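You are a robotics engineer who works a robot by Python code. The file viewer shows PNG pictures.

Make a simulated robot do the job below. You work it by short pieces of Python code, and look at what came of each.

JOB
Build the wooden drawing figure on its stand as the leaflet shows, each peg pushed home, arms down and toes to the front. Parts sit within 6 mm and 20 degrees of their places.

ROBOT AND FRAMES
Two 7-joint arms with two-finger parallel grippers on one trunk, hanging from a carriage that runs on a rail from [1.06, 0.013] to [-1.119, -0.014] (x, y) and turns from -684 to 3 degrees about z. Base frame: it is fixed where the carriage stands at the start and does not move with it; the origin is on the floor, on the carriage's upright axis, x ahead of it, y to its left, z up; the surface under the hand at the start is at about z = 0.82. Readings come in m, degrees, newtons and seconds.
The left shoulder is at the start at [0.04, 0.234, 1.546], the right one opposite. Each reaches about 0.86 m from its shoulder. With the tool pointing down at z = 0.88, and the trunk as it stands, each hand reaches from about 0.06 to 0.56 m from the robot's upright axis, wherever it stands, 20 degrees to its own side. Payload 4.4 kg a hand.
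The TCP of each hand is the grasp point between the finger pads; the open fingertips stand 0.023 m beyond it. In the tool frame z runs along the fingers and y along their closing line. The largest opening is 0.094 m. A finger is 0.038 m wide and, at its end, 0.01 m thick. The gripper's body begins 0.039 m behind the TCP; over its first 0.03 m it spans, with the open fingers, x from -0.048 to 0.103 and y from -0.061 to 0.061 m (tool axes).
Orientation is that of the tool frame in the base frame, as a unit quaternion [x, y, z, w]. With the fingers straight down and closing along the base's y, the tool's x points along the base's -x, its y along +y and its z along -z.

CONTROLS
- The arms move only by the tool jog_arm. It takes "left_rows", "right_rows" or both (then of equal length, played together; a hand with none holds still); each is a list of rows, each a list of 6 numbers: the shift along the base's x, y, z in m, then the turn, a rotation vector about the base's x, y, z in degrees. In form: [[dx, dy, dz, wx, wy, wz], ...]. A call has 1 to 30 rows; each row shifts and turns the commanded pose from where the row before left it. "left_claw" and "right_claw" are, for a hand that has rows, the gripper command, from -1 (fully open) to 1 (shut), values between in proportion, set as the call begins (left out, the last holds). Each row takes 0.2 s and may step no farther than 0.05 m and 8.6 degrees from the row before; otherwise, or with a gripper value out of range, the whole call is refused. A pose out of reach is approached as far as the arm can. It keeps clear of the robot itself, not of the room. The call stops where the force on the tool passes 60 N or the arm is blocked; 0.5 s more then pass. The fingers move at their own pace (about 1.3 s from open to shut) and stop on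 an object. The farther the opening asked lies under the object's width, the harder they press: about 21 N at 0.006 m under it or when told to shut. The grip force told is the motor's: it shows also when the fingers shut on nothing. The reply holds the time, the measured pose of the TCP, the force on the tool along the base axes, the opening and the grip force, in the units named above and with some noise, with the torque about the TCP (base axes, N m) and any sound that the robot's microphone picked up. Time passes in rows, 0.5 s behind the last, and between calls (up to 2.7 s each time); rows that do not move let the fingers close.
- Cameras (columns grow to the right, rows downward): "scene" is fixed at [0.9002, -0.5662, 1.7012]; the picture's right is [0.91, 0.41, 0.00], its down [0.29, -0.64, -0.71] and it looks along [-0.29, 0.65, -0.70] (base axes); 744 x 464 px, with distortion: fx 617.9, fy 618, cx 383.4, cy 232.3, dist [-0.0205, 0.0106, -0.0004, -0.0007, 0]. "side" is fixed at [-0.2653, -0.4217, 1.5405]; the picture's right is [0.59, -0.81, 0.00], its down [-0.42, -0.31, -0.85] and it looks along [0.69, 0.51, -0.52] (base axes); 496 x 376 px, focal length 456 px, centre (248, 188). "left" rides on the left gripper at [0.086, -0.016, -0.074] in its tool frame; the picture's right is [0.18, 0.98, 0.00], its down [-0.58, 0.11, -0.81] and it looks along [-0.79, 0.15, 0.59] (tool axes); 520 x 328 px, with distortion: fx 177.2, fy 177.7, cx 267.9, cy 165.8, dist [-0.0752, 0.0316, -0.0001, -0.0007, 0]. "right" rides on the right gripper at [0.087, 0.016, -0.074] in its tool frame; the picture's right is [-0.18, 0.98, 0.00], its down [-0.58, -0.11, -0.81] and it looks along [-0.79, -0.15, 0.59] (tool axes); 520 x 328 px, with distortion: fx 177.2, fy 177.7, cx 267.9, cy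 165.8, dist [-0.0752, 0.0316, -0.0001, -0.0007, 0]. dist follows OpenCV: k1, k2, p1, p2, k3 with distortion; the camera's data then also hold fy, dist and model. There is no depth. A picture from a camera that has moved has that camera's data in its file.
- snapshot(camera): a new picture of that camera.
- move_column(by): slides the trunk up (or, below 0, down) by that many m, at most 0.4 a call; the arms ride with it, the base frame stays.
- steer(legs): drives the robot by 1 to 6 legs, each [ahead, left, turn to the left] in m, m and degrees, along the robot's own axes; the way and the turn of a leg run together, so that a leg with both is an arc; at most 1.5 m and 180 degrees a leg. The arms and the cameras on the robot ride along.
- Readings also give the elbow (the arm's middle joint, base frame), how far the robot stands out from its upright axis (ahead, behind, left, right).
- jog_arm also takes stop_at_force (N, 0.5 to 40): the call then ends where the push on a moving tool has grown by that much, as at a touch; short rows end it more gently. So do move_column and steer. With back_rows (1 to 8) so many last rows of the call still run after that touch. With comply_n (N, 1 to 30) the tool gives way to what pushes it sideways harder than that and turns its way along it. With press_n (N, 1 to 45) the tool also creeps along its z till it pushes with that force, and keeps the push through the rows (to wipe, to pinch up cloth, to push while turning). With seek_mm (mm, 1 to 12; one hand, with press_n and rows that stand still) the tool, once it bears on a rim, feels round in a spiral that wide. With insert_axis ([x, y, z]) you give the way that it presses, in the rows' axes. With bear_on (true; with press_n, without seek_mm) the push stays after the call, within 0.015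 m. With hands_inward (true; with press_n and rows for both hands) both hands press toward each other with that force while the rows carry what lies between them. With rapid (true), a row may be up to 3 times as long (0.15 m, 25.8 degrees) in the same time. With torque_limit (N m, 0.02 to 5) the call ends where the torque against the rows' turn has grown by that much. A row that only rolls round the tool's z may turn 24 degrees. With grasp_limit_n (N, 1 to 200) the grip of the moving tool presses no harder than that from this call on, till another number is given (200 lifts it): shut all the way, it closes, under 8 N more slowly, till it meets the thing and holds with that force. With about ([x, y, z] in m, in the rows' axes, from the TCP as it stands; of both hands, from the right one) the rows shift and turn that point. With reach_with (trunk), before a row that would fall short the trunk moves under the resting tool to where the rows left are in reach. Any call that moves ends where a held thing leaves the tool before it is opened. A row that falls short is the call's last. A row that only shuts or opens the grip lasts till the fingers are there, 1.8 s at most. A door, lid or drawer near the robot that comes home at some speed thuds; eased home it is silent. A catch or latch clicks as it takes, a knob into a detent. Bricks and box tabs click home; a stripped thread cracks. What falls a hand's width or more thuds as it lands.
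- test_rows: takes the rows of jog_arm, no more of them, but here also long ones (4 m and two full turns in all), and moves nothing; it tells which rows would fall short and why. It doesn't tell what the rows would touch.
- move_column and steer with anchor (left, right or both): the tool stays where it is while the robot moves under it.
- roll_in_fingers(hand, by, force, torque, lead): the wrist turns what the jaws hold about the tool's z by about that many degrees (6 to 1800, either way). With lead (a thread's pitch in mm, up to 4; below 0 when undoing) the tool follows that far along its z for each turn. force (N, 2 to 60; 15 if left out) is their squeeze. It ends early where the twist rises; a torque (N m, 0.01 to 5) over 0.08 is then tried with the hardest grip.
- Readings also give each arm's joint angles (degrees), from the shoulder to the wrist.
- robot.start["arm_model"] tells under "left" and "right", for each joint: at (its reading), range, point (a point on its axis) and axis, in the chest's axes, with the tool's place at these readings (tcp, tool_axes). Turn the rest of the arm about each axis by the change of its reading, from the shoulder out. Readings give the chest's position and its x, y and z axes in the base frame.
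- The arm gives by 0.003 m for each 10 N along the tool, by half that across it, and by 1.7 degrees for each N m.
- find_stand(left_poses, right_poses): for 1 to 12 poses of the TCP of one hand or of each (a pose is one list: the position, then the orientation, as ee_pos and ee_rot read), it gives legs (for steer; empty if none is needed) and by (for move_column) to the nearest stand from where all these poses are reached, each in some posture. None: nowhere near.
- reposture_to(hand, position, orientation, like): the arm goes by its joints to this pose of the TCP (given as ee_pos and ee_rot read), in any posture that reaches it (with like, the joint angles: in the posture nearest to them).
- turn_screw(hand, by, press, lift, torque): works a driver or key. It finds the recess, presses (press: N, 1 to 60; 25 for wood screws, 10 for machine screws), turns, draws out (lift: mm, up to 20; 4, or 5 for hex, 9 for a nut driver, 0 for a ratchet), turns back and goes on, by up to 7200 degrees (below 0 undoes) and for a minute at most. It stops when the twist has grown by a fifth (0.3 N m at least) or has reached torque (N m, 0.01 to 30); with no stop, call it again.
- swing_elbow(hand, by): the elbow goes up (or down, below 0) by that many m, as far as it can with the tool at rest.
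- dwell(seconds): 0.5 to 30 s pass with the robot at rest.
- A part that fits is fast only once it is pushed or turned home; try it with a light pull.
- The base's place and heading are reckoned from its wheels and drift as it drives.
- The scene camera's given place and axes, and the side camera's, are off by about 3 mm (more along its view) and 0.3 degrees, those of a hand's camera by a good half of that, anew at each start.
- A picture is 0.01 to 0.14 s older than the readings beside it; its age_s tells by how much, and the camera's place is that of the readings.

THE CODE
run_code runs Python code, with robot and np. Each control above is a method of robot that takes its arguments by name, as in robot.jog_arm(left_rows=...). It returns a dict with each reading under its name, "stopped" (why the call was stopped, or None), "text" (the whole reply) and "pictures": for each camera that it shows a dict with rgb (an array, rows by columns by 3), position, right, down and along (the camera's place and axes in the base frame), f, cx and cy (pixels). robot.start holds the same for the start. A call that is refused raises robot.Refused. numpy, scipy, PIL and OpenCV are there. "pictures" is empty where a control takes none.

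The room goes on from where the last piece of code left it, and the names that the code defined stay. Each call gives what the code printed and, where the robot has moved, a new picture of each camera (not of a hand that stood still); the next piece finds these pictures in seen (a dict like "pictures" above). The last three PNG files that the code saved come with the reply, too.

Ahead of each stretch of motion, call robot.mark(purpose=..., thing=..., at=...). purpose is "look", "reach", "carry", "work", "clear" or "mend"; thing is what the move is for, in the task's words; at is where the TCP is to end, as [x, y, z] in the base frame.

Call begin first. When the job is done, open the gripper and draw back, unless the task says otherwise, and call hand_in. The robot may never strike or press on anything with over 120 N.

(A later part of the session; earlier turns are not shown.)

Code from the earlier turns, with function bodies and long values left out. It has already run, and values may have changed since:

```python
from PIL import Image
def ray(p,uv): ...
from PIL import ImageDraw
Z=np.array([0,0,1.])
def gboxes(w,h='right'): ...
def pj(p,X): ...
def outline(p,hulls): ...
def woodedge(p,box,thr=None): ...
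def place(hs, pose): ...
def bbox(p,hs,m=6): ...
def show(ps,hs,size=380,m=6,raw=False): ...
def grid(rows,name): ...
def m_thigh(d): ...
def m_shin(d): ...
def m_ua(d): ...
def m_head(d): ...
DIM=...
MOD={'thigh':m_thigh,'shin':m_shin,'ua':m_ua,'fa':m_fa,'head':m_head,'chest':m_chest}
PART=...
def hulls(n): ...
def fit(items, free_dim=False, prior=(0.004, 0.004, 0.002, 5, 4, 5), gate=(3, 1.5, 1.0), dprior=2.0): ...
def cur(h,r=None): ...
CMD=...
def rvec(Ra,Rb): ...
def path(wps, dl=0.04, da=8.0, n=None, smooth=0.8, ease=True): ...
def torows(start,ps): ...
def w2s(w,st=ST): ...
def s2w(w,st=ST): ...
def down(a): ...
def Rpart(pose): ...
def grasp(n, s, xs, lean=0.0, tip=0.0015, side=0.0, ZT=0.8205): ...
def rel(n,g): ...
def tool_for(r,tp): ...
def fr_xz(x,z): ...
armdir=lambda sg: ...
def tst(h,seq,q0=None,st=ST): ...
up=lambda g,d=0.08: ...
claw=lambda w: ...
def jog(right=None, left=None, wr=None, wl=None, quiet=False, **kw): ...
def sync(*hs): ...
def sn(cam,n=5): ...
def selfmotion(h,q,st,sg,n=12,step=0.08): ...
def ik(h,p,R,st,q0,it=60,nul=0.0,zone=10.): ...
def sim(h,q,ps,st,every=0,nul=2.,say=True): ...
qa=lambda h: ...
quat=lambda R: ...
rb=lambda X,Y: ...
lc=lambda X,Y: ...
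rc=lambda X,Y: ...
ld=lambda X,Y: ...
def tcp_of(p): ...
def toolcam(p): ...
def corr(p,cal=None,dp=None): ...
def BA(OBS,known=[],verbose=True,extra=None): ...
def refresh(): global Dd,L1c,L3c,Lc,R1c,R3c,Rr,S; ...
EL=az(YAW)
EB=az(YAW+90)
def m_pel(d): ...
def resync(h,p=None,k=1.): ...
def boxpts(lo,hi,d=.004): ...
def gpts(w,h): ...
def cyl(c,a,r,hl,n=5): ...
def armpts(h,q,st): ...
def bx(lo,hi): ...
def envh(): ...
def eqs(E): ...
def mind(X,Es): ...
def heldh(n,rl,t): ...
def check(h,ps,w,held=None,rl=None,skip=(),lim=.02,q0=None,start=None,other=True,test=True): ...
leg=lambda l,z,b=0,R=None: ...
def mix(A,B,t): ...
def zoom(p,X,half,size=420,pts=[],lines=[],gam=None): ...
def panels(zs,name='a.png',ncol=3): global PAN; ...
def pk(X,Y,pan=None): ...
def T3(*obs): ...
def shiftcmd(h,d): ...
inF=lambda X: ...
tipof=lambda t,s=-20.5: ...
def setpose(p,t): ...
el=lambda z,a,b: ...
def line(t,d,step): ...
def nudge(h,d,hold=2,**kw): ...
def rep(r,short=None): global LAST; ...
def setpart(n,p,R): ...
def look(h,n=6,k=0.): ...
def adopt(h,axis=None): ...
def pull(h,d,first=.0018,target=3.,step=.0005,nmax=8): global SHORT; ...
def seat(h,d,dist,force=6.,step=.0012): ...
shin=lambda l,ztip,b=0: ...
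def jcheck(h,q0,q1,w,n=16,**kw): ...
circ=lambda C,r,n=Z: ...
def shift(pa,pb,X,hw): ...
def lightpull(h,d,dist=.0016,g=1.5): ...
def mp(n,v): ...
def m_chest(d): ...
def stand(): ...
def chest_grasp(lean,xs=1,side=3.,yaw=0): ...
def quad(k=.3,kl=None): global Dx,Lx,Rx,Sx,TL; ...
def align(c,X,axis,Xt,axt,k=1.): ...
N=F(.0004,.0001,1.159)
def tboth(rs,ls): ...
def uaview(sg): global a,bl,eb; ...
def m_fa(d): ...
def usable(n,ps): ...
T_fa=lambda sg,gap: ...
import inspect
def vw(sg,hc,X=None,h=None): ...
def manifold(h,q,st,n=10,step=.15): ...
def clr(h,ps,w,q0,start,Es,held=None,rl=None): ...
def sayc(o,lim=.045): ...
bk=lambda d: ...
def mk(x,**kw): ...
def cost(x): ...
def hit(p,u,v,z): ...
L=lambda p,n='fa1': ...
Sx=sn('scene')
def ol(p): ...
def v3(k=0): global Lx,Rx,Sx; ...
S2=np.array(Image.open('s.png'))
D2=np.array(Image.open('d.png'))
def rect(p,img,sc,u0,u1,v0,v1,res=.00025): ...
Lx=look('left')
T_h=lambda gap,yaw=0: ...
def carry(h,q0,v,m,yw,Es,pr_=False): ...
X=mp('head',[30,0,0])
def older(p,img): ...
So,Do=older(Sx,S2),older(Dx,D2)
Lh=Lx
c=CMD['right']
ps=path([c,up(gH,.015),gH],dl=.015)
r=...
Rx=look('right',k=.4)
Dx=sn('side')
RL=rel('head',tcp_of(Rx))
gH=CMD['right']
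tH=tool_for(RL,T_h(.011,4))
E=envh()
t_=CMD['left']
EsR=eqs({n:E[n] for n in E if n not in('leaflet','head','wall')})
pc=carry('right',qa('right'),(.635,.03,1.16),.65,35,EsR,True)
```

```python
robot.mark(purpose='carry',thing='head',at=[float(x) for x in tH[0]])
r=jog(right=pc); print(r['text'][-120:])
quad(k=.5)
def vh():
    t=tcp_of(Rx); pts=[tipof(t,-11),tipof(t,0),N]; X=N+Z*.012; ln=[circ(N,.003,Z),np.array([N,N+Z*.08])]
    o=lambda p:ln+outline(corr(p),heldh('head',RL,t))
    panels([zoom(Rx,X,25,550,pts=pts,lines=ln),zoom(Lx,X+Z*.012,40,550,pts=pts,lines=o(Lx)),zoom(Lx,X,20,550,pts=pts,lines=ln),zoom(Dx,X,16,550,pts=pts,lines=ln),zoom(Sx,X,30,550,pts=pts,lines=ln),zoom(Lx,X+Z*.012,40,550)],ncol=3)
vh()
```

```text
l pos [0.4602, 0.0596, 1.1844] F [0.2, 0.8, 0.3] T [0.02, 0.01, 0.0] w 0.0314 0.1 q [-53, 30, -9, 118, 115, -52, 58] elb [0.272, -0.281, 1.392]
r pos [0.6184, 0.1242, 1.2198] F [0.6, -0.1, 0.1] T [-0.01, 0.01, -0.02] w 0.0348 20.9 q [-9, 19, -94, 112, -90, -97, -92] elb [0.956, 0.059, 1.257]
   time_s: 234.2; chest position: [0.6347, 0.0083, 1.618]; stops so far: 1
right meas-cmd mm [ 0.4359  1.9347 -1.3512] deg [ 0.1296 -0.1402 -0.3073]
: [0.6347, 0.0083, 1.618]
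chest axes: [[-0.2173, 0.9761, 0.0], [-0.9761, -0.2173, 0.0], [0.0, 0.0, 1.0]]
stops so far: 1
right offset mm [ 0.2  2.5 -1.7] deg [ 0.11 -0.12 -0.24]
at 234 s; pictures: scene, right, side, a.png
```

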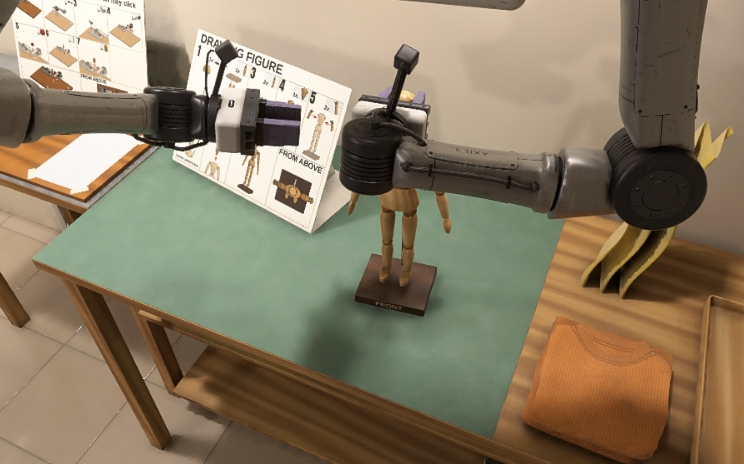

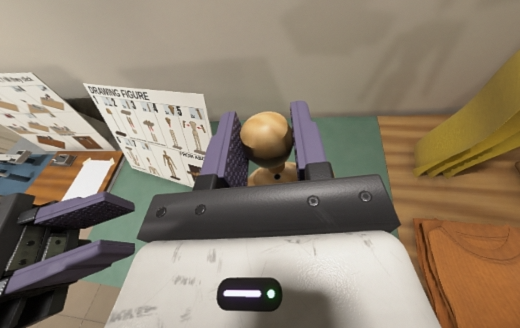

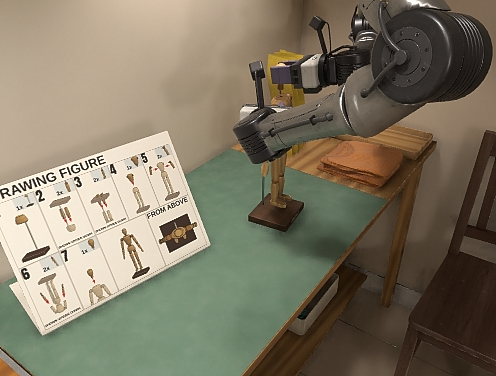

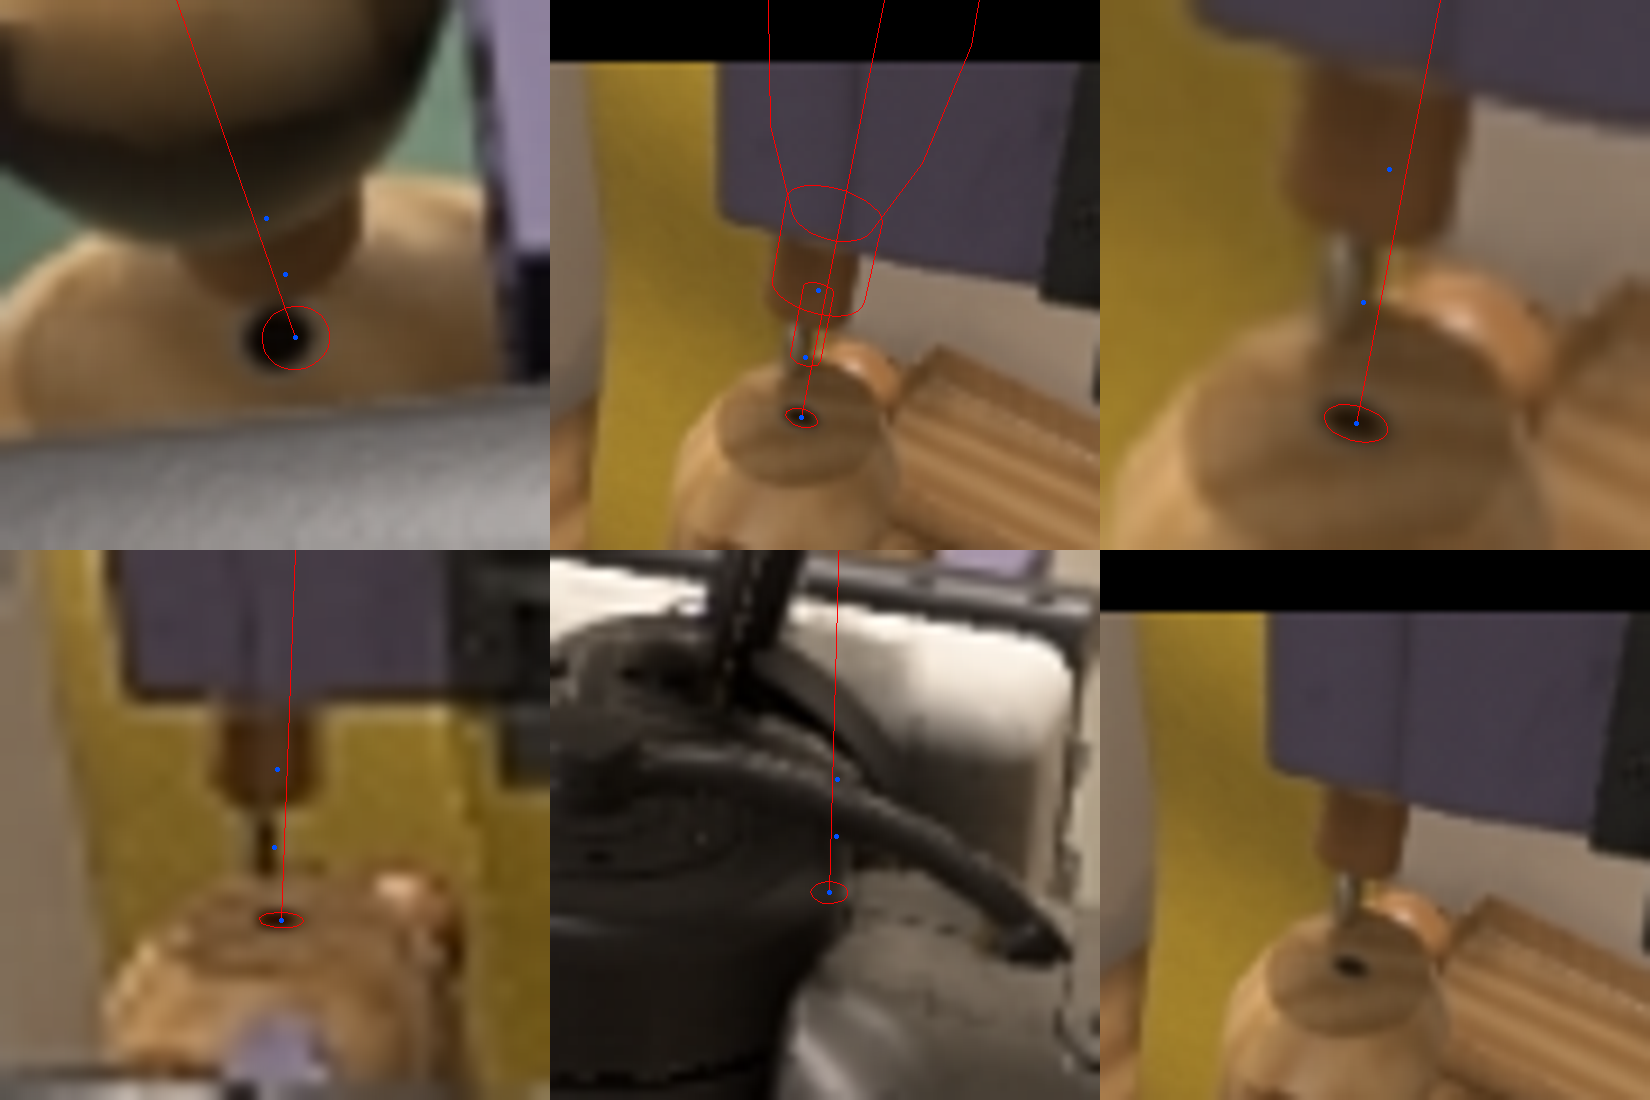

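```python
def relobs(pt,hole):
    p,uv=pk(*pt); _,uh=pk(*hole); return p,np.array(uv)-np.array(uh)+pj(corr(p),np.array([N]))[0]
B,res=T3(relobs((272,215),(279,340)),relobs((1368,198),(1355,422)),relobs((266,785),(279,918)))
Tp,res2=T3(relobs((1345,338),(1355,422)),relobs((264,868),(279,918)))
print((B-N)*1000,res,(Tp-N)*1000,res2)
dv=np.array(pk(279,340)[1])-pj(corr(Rx),np.array([N]))[0]
o_,v_=ray(corr(Rx),pk(279,340)[1]); Nr=o_+v_*((N-o_)@v_); Br=B+Nr-N
panels([zoom(Rx,N+Z*.012,22,700,pts=[Br,Nr],lines=[circ(Br,.0072,Z),circ(Br+Z*.011,.0072,Z)],gam=.7),zoom(Lx,N+Z*.012,22,700,pts=[B,N,B-Z*.011],lines=[circ(B,.0072,Z),circ(B+Z*.011,.0072,Z)],gam=.7)])
```

```text
[ 1.3987  3.7125 17.6193] [np.float64(0.1), np.float64(0.2), np.float64(0.1)] [-0.7103  2.2739  6.8761] [np.float64(0.0), np.float64(0.0)]
at 234 s; pictures: a.png
```

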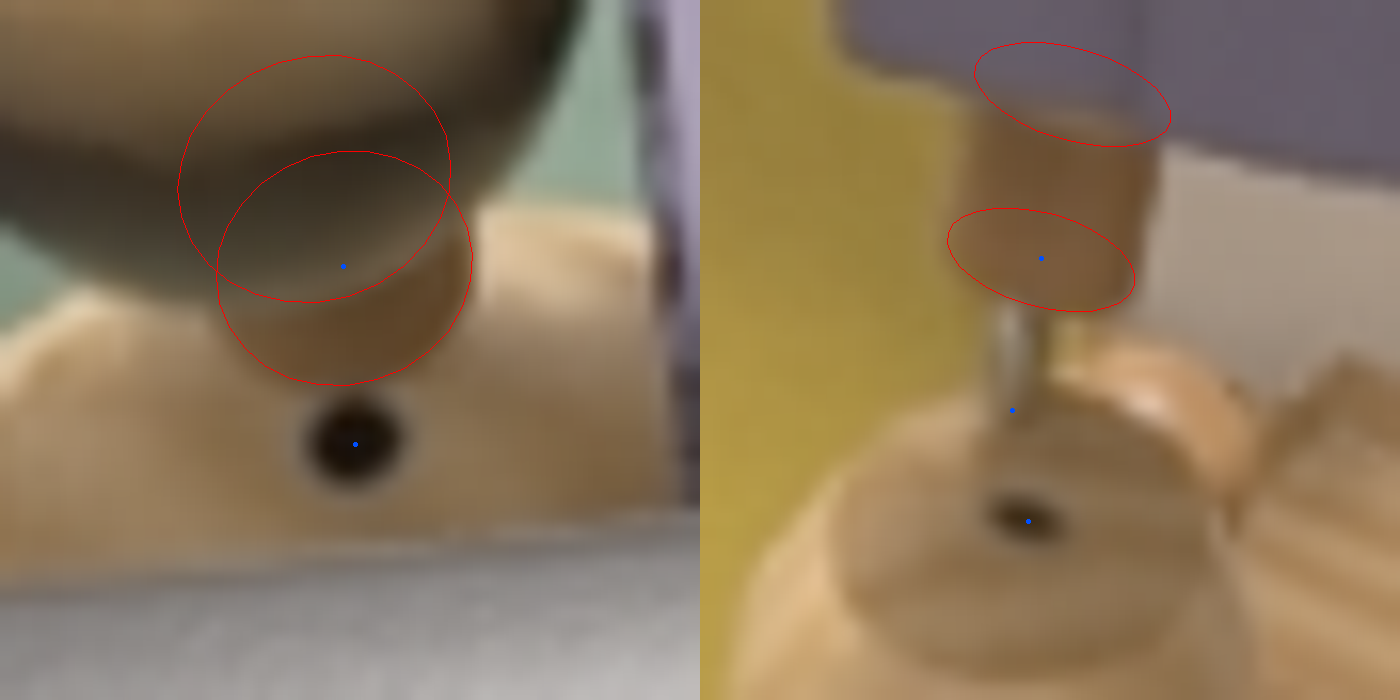

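```python
SHORT='right'
t=tcp_of(Rx); RL=(t[1].T@(Br-t[0]),RL[1])
c=CMD['right']; d=np.array([-.0013,-.0035,-.0046])
robot.mark(purpose='work',thing='head peg into the neck hole',at=[float(x) for x in c[0]+d-Z*.013])
r=jog(right=line(c,d,.003)); quad(k=0)
def vh():
    X=N+Z*.008; ln=[circ(N,.003,Z),np.array([N,N+Z*.08])]; t=tcp_of(Rx)
    panels([zoom(Rx,X,22,550,pts=[tipof(t,0),tipof(t,-10),tipof(t,-13)],lines=[circ(tipof(t,-13),.003,Z)],gam=.7),zoom(Lx,X,20,550,lines=ln+[circ(N+Z*.013,.0072,Z)],gam=.7),zoom(Dx,X,16,550,lines=ln,gam=.7)],ncol=3)
vh()
```

```text
r [0.6175, 0.118, 1.2163] F [-0.3, -0.1, 0.6] T [0.02, -0.02, 0.01] 0.0348 None None
right meas-cmd mm [ 0.7542 -2.0296  0.5861] deg [-0.1627  0.0282 -0.0833]
right offset mm [ 1.1 -2.  -0.1] deg [-0.15  0.01 -0.06]
at 235 s; pictures: scene, right, side, a.png
```

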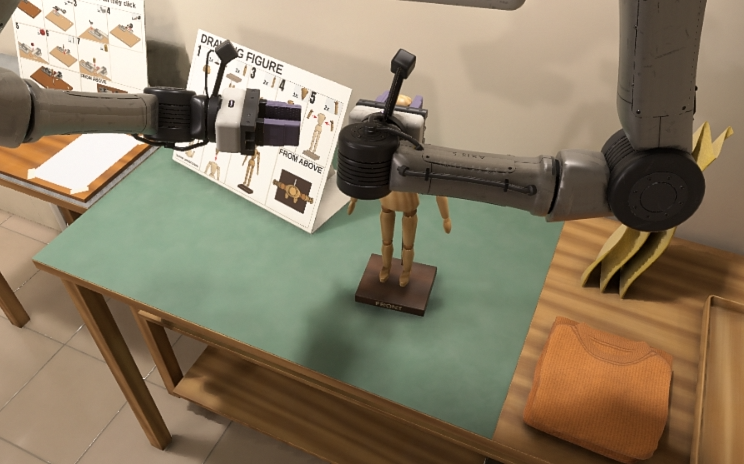

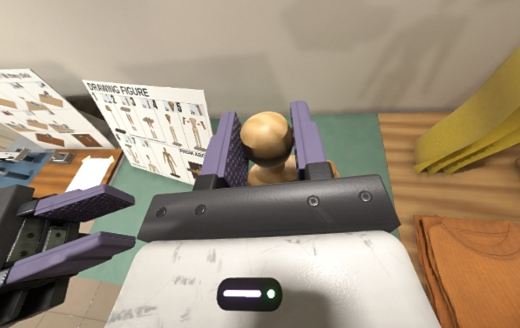

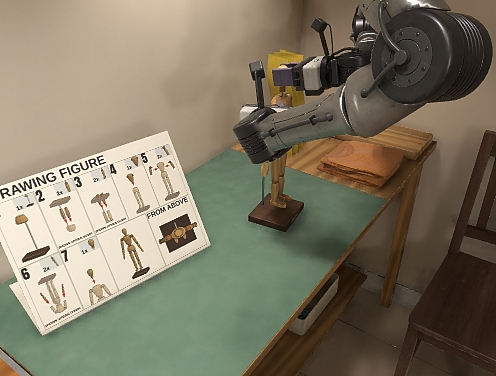

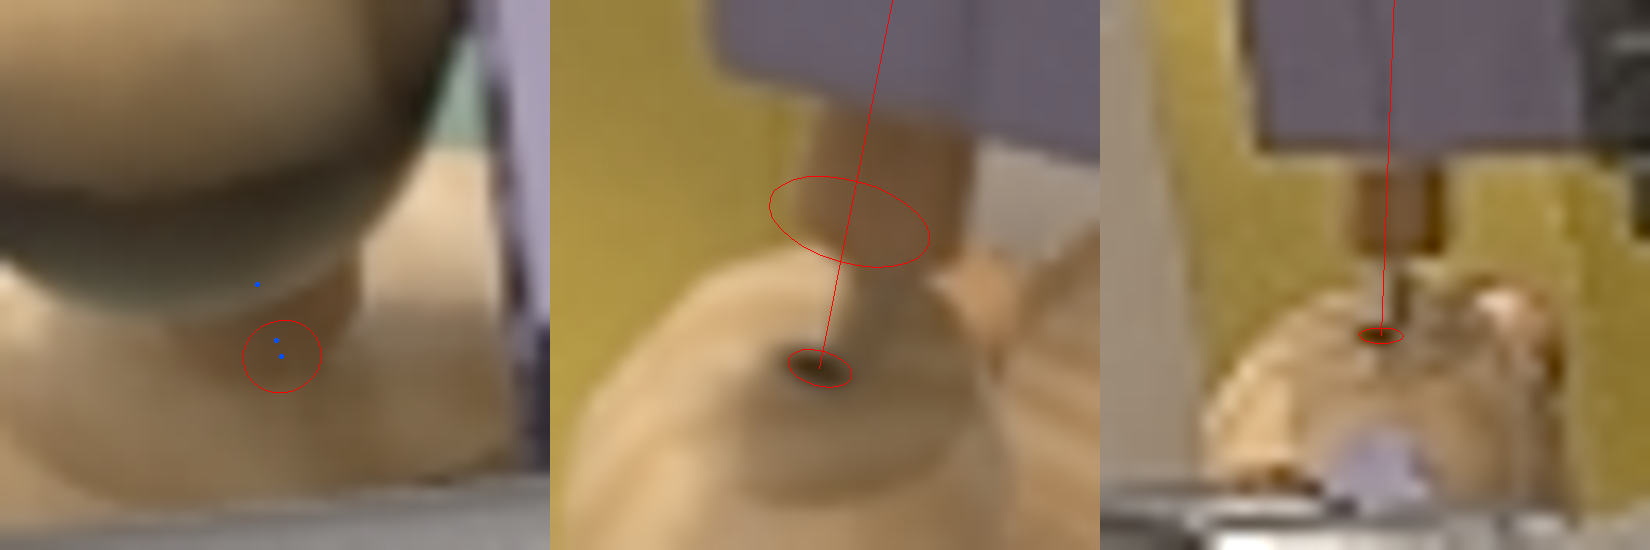

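```python
r=nudge('right',[-.0005,.0012,-.0012],hold=0); quad(k=0); vh()
print((cur('right')[0]-[.6184,.1242,1.2198])*1000+(B-N)*1000)
```

```text
r [0.6163, 0.1191, 1.2136] F [-0.4, -0.3, -0.2] T [0.0, 0.02, 0.03] 0.0348 None None
right meas-cmd mm [ 0.0542 -2.1296 -0.9139] deg [-0.1627  0.0282 -0.0833]
right offset mm [ 0.6 -1.9 -0.7] deg [-0.11  0.03 -0.09]
[-0.7013 -1.3875 11.4193]
at 235 s; pictures: scene, side, a.png
```

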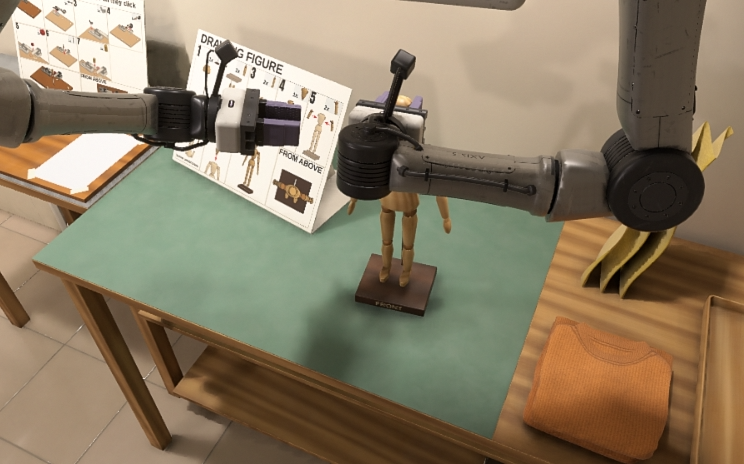

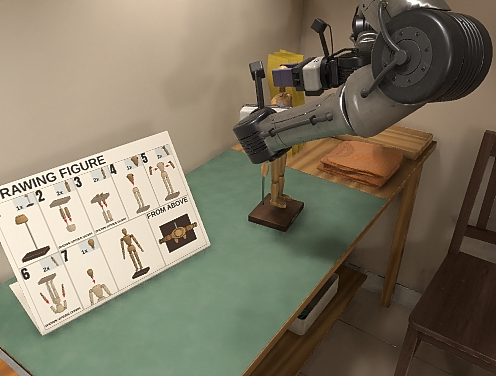

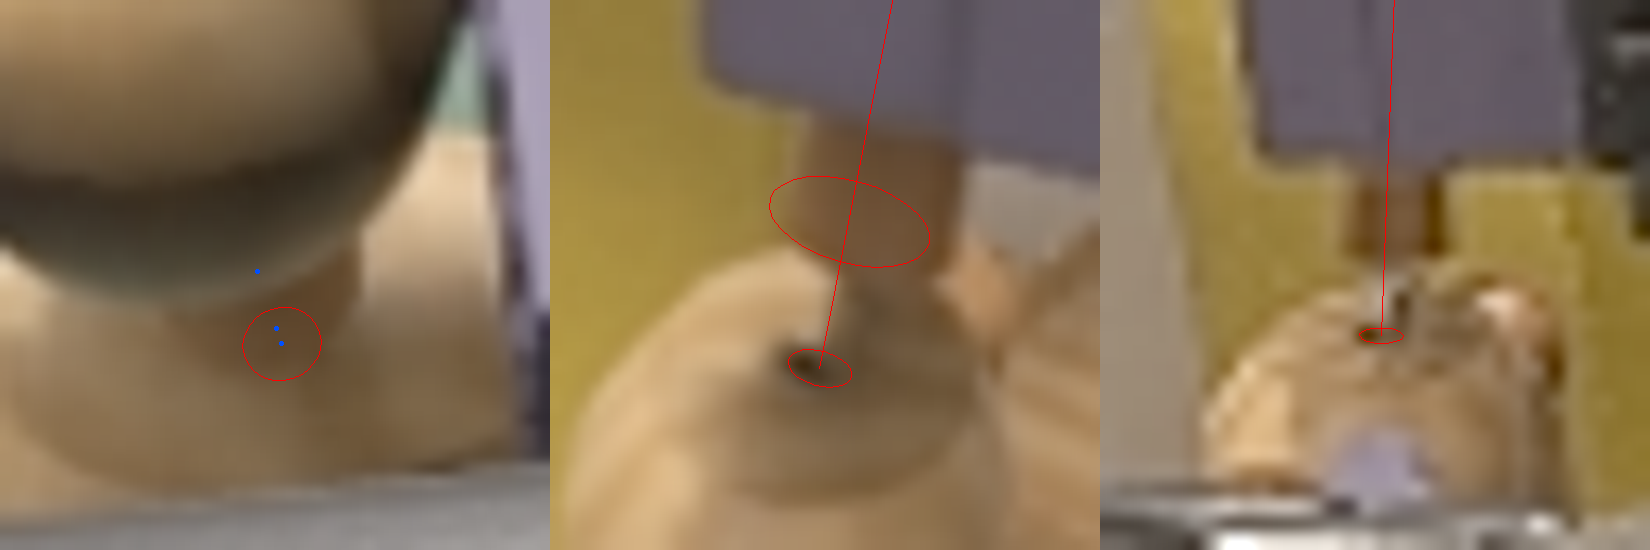

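```python
t=tcp_of(Rx); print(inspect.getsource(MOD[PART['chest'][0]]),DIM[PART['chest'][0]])
def ell(C,a,b): 
    th=np.linspace(0,2*np.pi,50); return C+np.outer(np.cos(th),EL)*a+np.outer(np.sin(th),EB)*b
print((Nr-N)*1000,(tipof(t,0)-Nr)*1000)
panels([zoom(Rx,N,65,900,pts=[tipof(t,-12),Nr],lines=[ell(Nr,.0235,.0145)],gam=.8),zoom(Rx,N,35,900,gam=.8)],ncol=3)
panels([zoom(Lx,N+Z*.005,14,700,gam=.6),zoom(Lx,N+Z*.005,20,700,lines=[ell(N,.0235,.0145)],gam=.8)],name='b.png')
```

```text
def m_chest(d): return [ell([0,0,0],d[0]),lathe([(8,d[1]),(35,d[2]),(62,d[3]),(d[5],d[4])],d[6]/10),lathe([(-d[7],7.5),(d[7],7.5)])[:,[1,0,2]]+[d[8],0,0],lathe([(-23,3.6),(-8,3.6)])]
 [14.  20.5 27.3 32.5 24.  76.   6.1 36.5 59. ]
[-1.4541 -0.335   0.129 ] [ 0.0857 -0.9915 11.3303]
at 235 s; pictures: a.png, b.png
```

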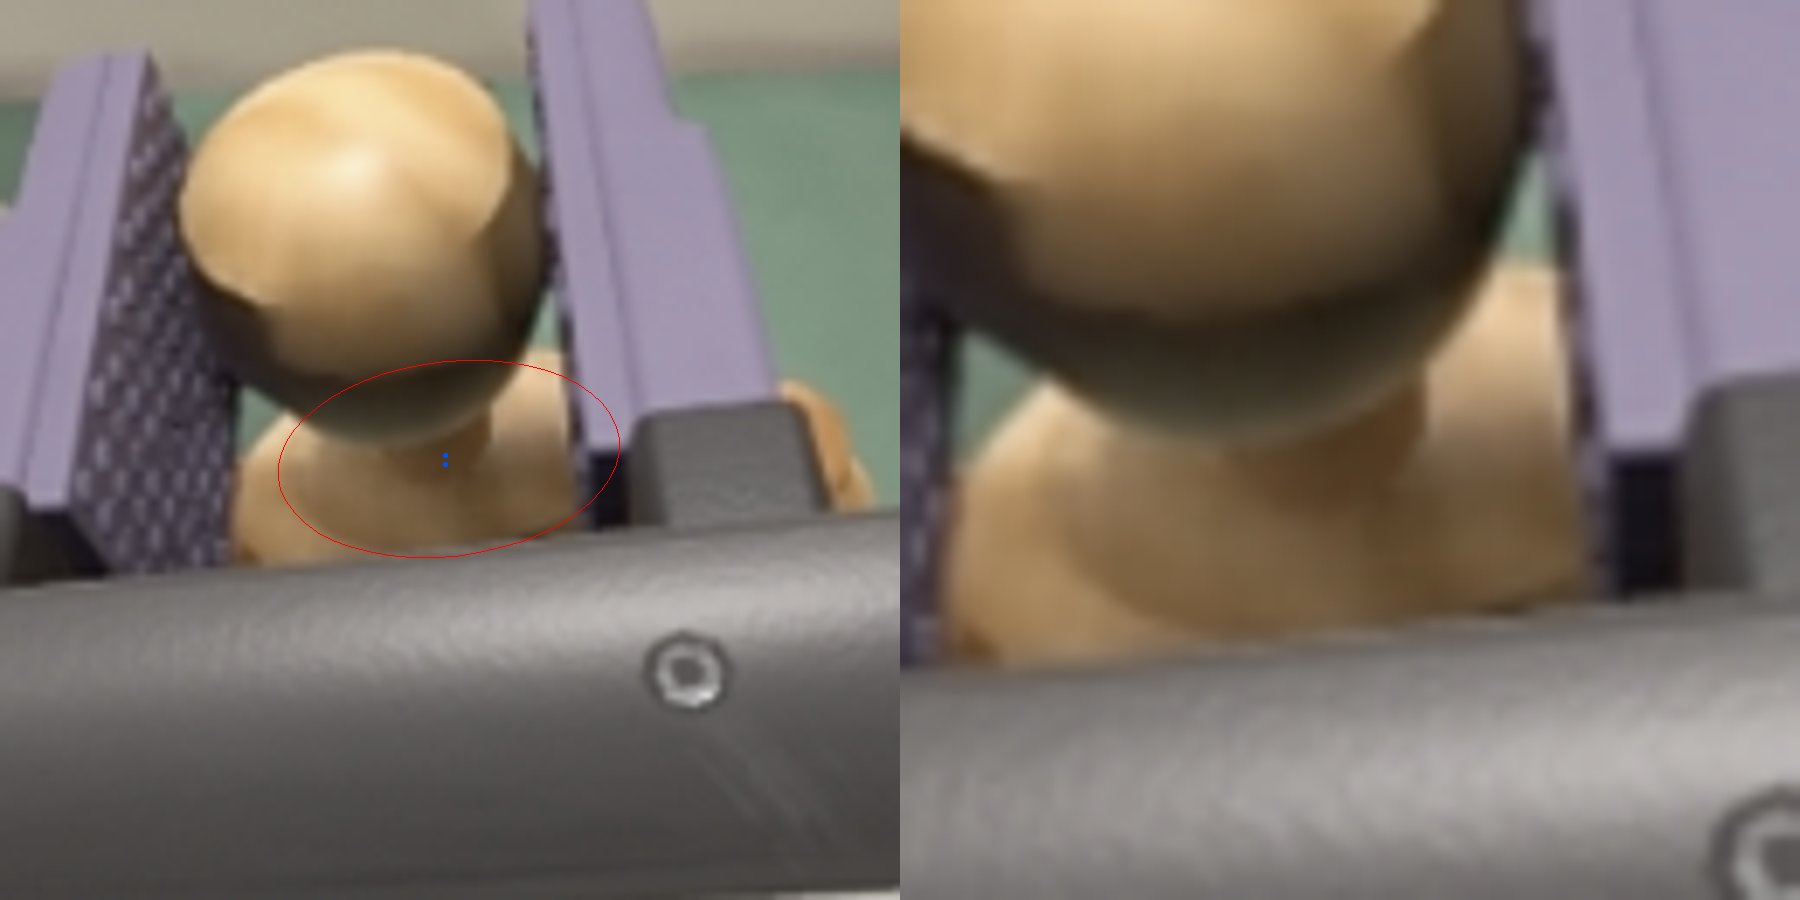

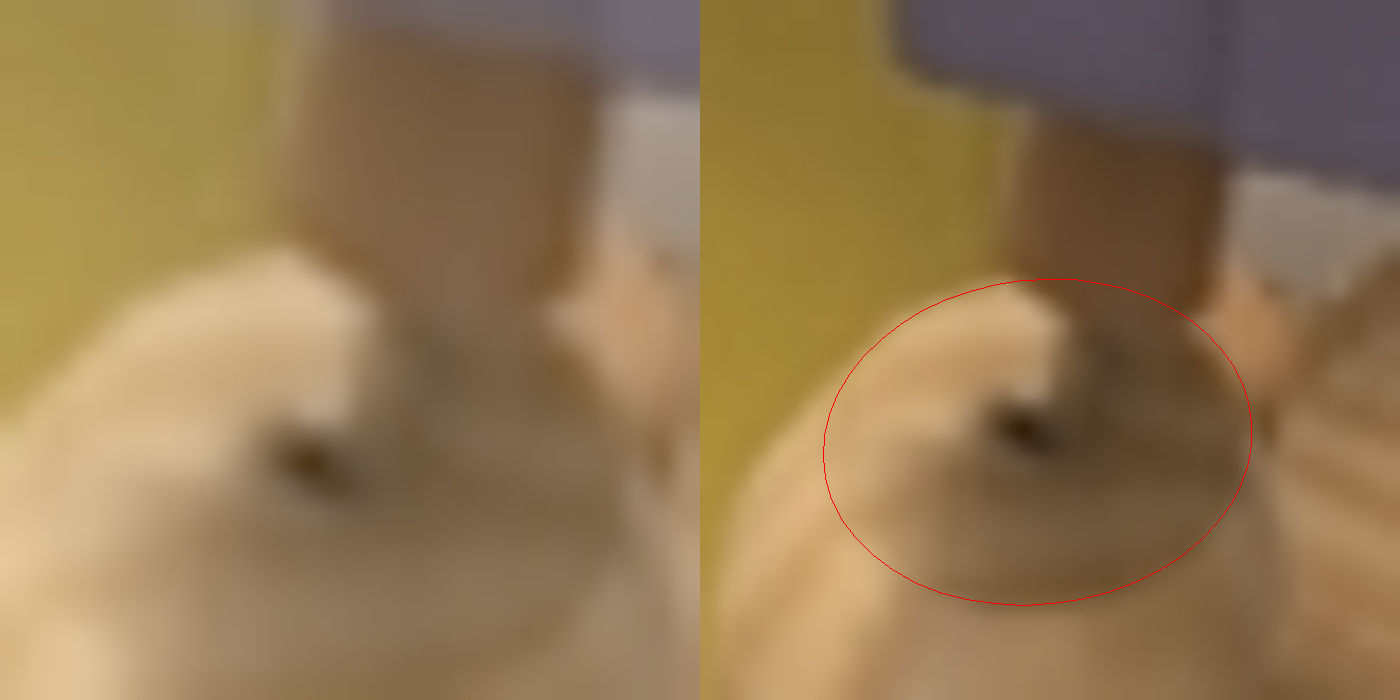

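```python
R_=corr(Rx); un=pj(R_,np.array([tipof(t,0)]))[0]; uh=pj(R_,np.array([Nr]))[0]+[2.0,0]
B2,res=T3((Rx,un-uh+pj(R_,np.array([N]))[0]),relobs((430,243),(328,464))); print((B2-N)*1000,res)
for nm in('f32',):
    a=Rx['f32']; c0=np.round(pj(R_,np.array([N]))[0]).astype(int); w=a[c0[1]-20:c0[1]+20,c0[0]-35:c0[0]+25]
    g_=w[...,2]/w[...,0]; g_=np.clip((g_-.25)/.35,0,1)*255; l_=np.clip((w.mean(2)-40)/110,0,1)*255
    im=Image.fromarray(np.hstack([g_,l_]).astype('u1')).resize((1800,600),Image.BICUBIC).convert('RGB'); d=ImageDraw.Draw(im)
    for off in(0,900):
        P=(pj(R_,ell(Nr,.0235,.0145))+[2,0]-(c0-[35,20])+.5)*15+[off,0]; d.line([tuple(p) for p in P],fill=(255,0,0))
    im.save('a.png')
```

```text
[-1.3083 -2.6846 12.9679] [np.float64(0.8), np.float64(0.8)]
at 235 s; pictures: a.png
```

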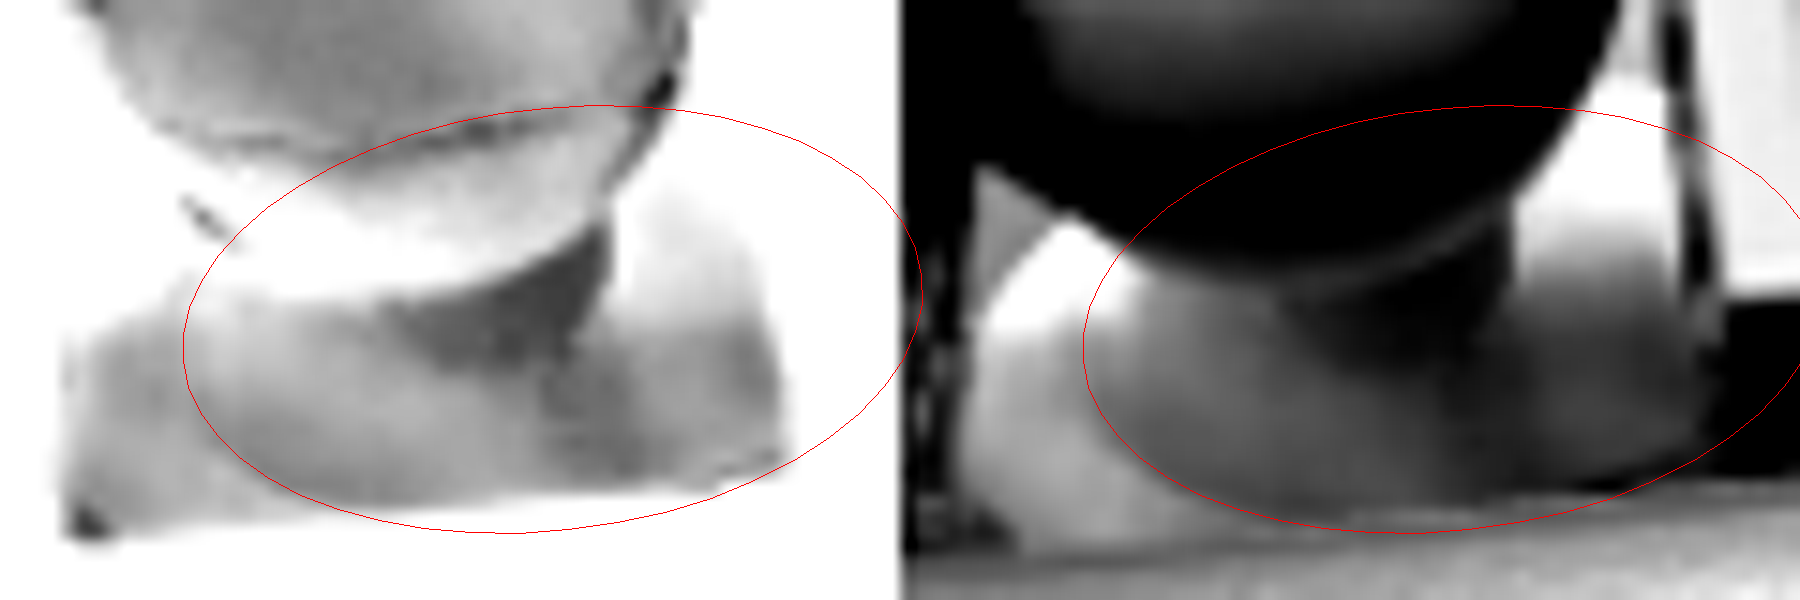

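```python
Sp=Sx
r=nudge('right',[.0009,.0020,0],hold=0); quad(k=0); vh()
print((cur('right')[0]-[.6184,.1242,1.2198])*1000+(B-N)*1000)
```

```text
r [0.6177, 0.1224, 1.2147] F [-0.3, -0.6, -0.6] T [0.01, -0.04, 0.03] 0.0348 None None
right meas-cmd mm [ 0.5542 -0.8296  0.1861] deg [-0.1627  0.0282 -0.0833]
right offset mm [ 1.2 -1.5 -0.1] deg [-0.14  0.03 -0.08]
[ 0.6987  1.9125 12.5193]
at 236 s; pictures: scene, side, a.png
```

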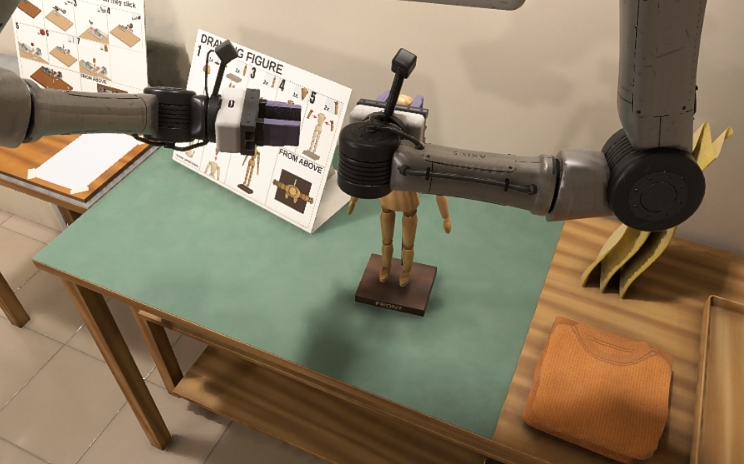

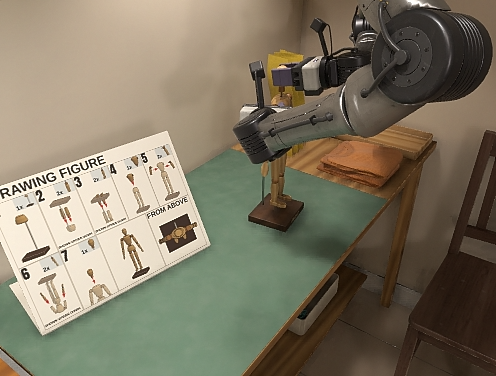

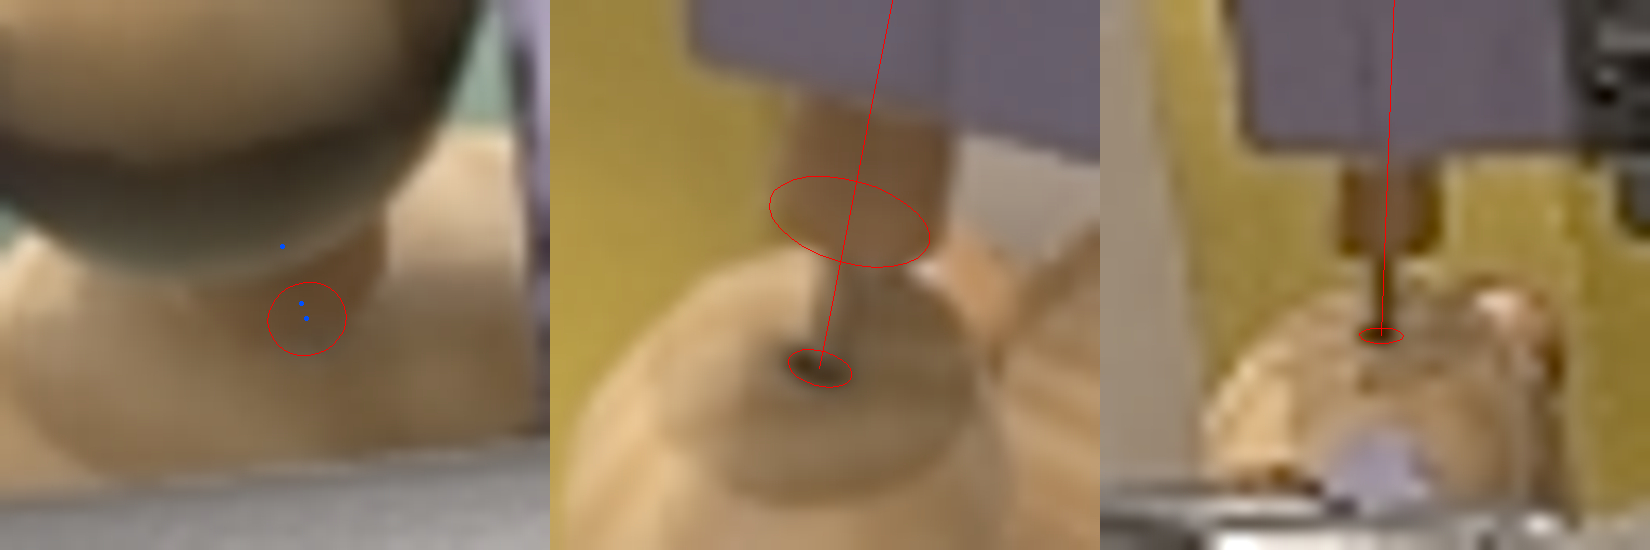

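```python
r=seat('right',[.025,.035,-1],.017,force=6,step=.0012)
quad(k=0); vh()
```

```text
r [0.6173, 0.122, 1.2002] F [0.3, 2.2, -2.0] T [-0.06, 0.04, -0.01] 0.0348 snap stopped in row 14 (right hand): the force on the tool changed by as much as was asked; the commanded pose now lies on the row's line, as far along as the tool got
right meas-cmd mm [-0.2704 -1.8241  2.6704] deg [ 0.0648  0.0461 -0.0819]
  went 13.9 mm
right offset mm [ 0.2 -1.9 -0.1] deg [ 0.04 -0.   -0.08]
at 239 s; pictures: scene, right, side, a.png
```

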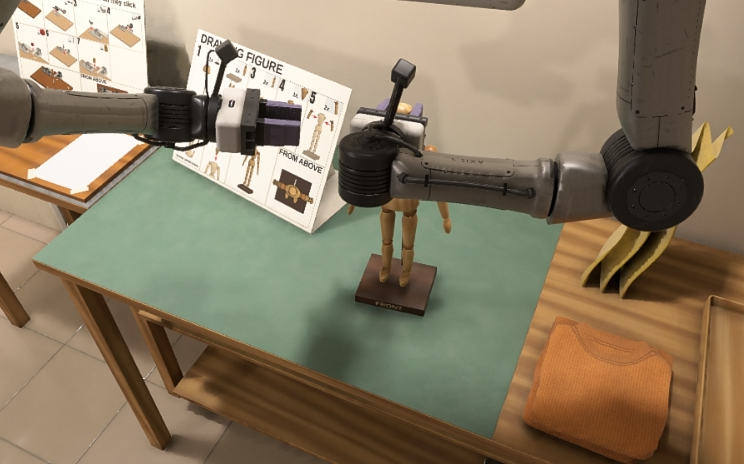

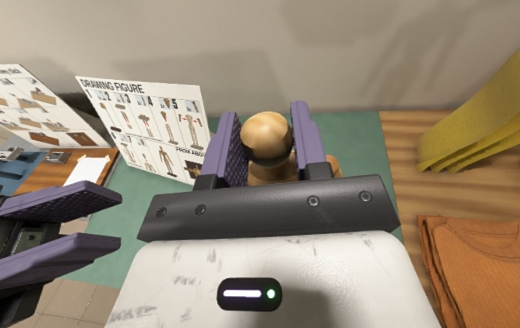

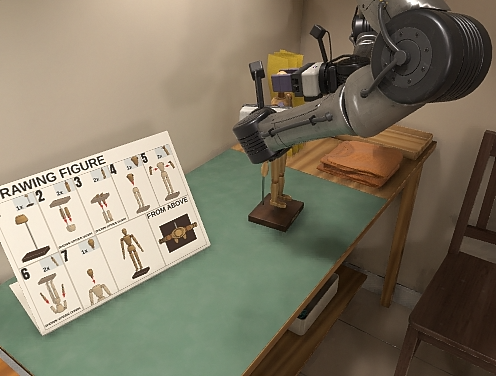

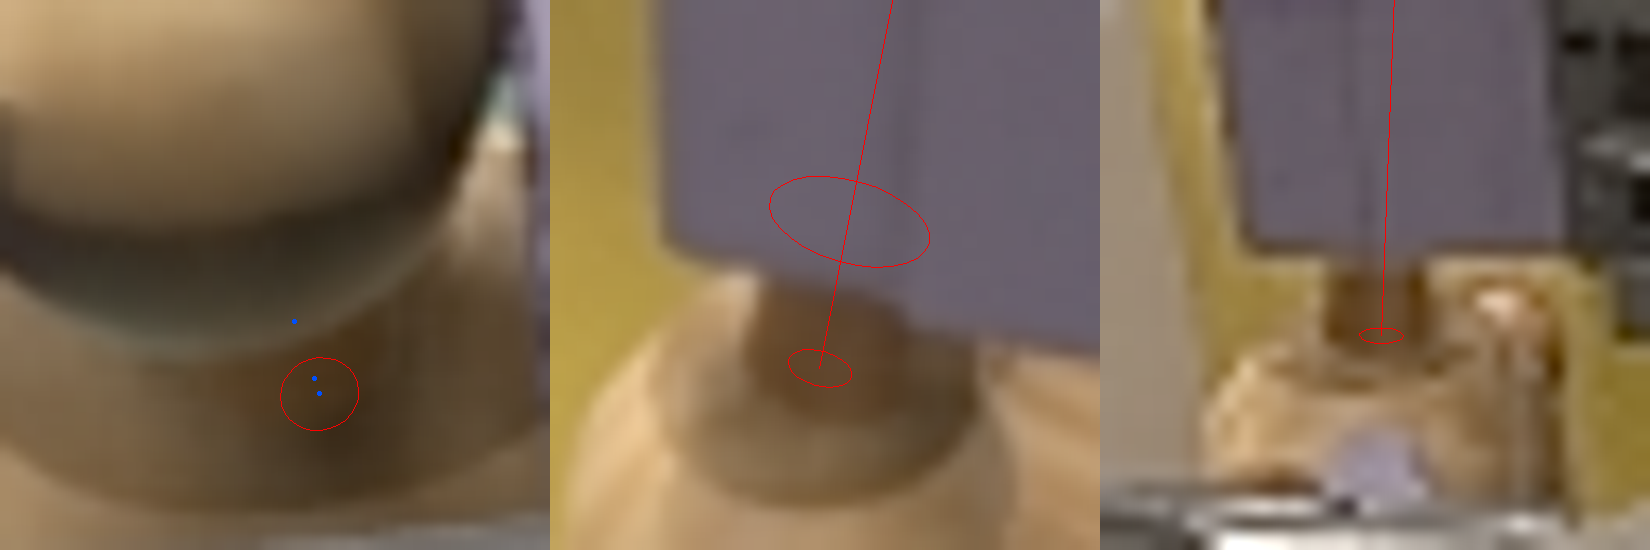

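```python
robot.mark(purpose='work',thing='light pull on the head',at=[float(x) for x in CMD['right'][0]+Z*.001])
r=jog(right=[CMD['right']]*3,grasp_limit_n=1.5); print(r['right_gripper_force'])
f=r.get('right_mean force',r['right_contact_force'])
if f[2]>-1.4 and r['right_gripper_force']<3:
    ps=line(CMD['right'],np.array([0,.0005,.0011]),.0007); r=jog(right=ps+ps[-1:]*2)
```

```text
r [0.6178, 0.1195, 1.2005] F [0.73, 0.78, 0.15] T [-0.01, 0.03, -0.03] 0.0354 pop None
right meas-cmd mm [ 0.3058 -4.2174 -0.0772] deg [ 0.0717 -0.0356  0.27  ]
3.3
at 240 s; pictures: scene, side
```

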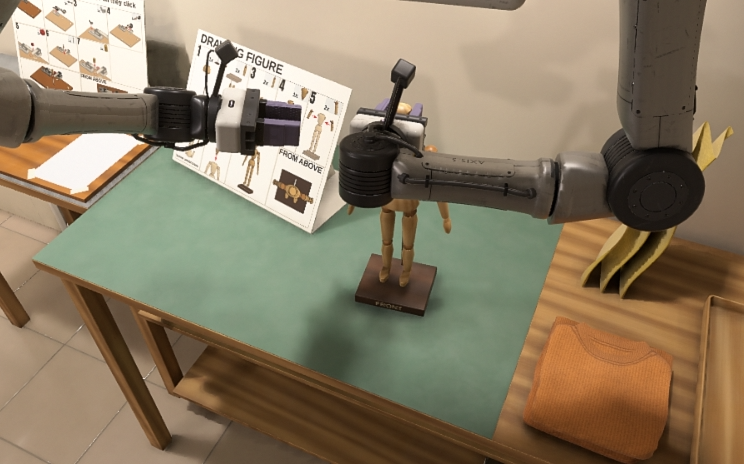

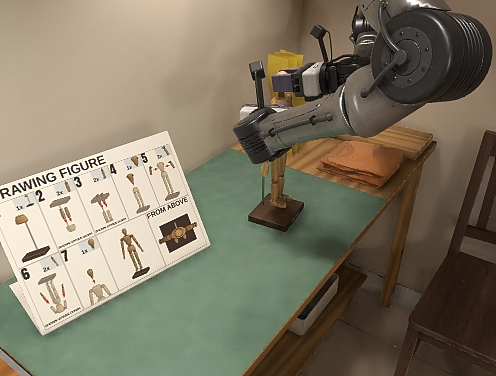

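```python
print(r['text'])
PV=dict(R=Rx,L=Lx,S=Sx,D=Dx); quad(k=0); NW=dict(R=Rx,L=Lx,S=Sx,D=Dx)
def dif(a,b,box,s,gain=4):
    A=a['f32'][box[1]:box[3],box[0]:box[2]]; Bb=b['f32'][box[1]:box[3],box[0]:box[2]]; Bb2=Bb*A.mean()/Bb.mean()
    im=np.hstack([A,Bb,128+gain*(Bb2-A)]); return Image.fromarray(np.clip(im,0,255).astype('u1')).resize((int(im.shape[1]*s),int(im.shape[0]*s)),Image.BICUBIC)
dif(PV['L'],Lx,(215,10,315,185),6).save('a.png'); dif(Lh,Lx,(215,10,315,185),6).save('b.png'); dif(PV['S'],Sx,(335,130,465,325),4.5).save('c.png')
```

```text
time_s: 240.1
left_ee_pos: [0.4614, 0.0599, 1.1849]
left_ee_rot: [0.733, 0.181, 0.636, -0.16]
left_contact_force: [0.9, -0.8, -0.1]
left_mean force: [0.22, 0.14, -0.02]
left_ft_torque: [0.0, -0.01, -0.02]
left_grip_width: 0.0314
left_gripper_force: 0.1
left_joint angles: [-52.8, 29.8, -8.9, 117.8, 115.1, -52.3, 58.5]
left_elbow: [0.2753, -0.277, 1.3921]
right_ee_pos: [0.6178, 0.1195, 1.2005]
right_ee_rot: [0.499, 0.586, 0.413, -0.487]
right_contact_force: [0.8, 0.1, 0.2]
right_mean force: [0.73, 0.78, 0.15]
right_ft_torque: [-0.01, 0.03, -0.03]
right_grip_width: 0.0354
right_gripper_force: 3.3
right_joint angles: [-9.1, 18.3, -93.9, 108.6, -89.8, -96.8, -89.6]
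right_elbow: [0.9546, 0.0618, 1.2537]
right joints allow a turn about the tool's z of: [260.0, -80.0]
trunk travel left (down, up): [-0.754, 0.016]
robot x, y, heading: [0.6368, 0.0095, 102.4]
stands out: [0.267, 0.283, 0.493, 0.38]
chest position: [0.6347, 0.0083, 1.6181]
chest axes: [[-0.2173, 0.9761, 0.0], [-0.9761, -0.2173, 0.0], [0.0, 0.0, 1.0]]
heard: pop
stops so far: 1
right offset mm [ 0.1 -3.8  1.1] deg [ 0.1  -0.02  0.3 ]
at 240 s; pictures: a.png, b.png, c.png
```

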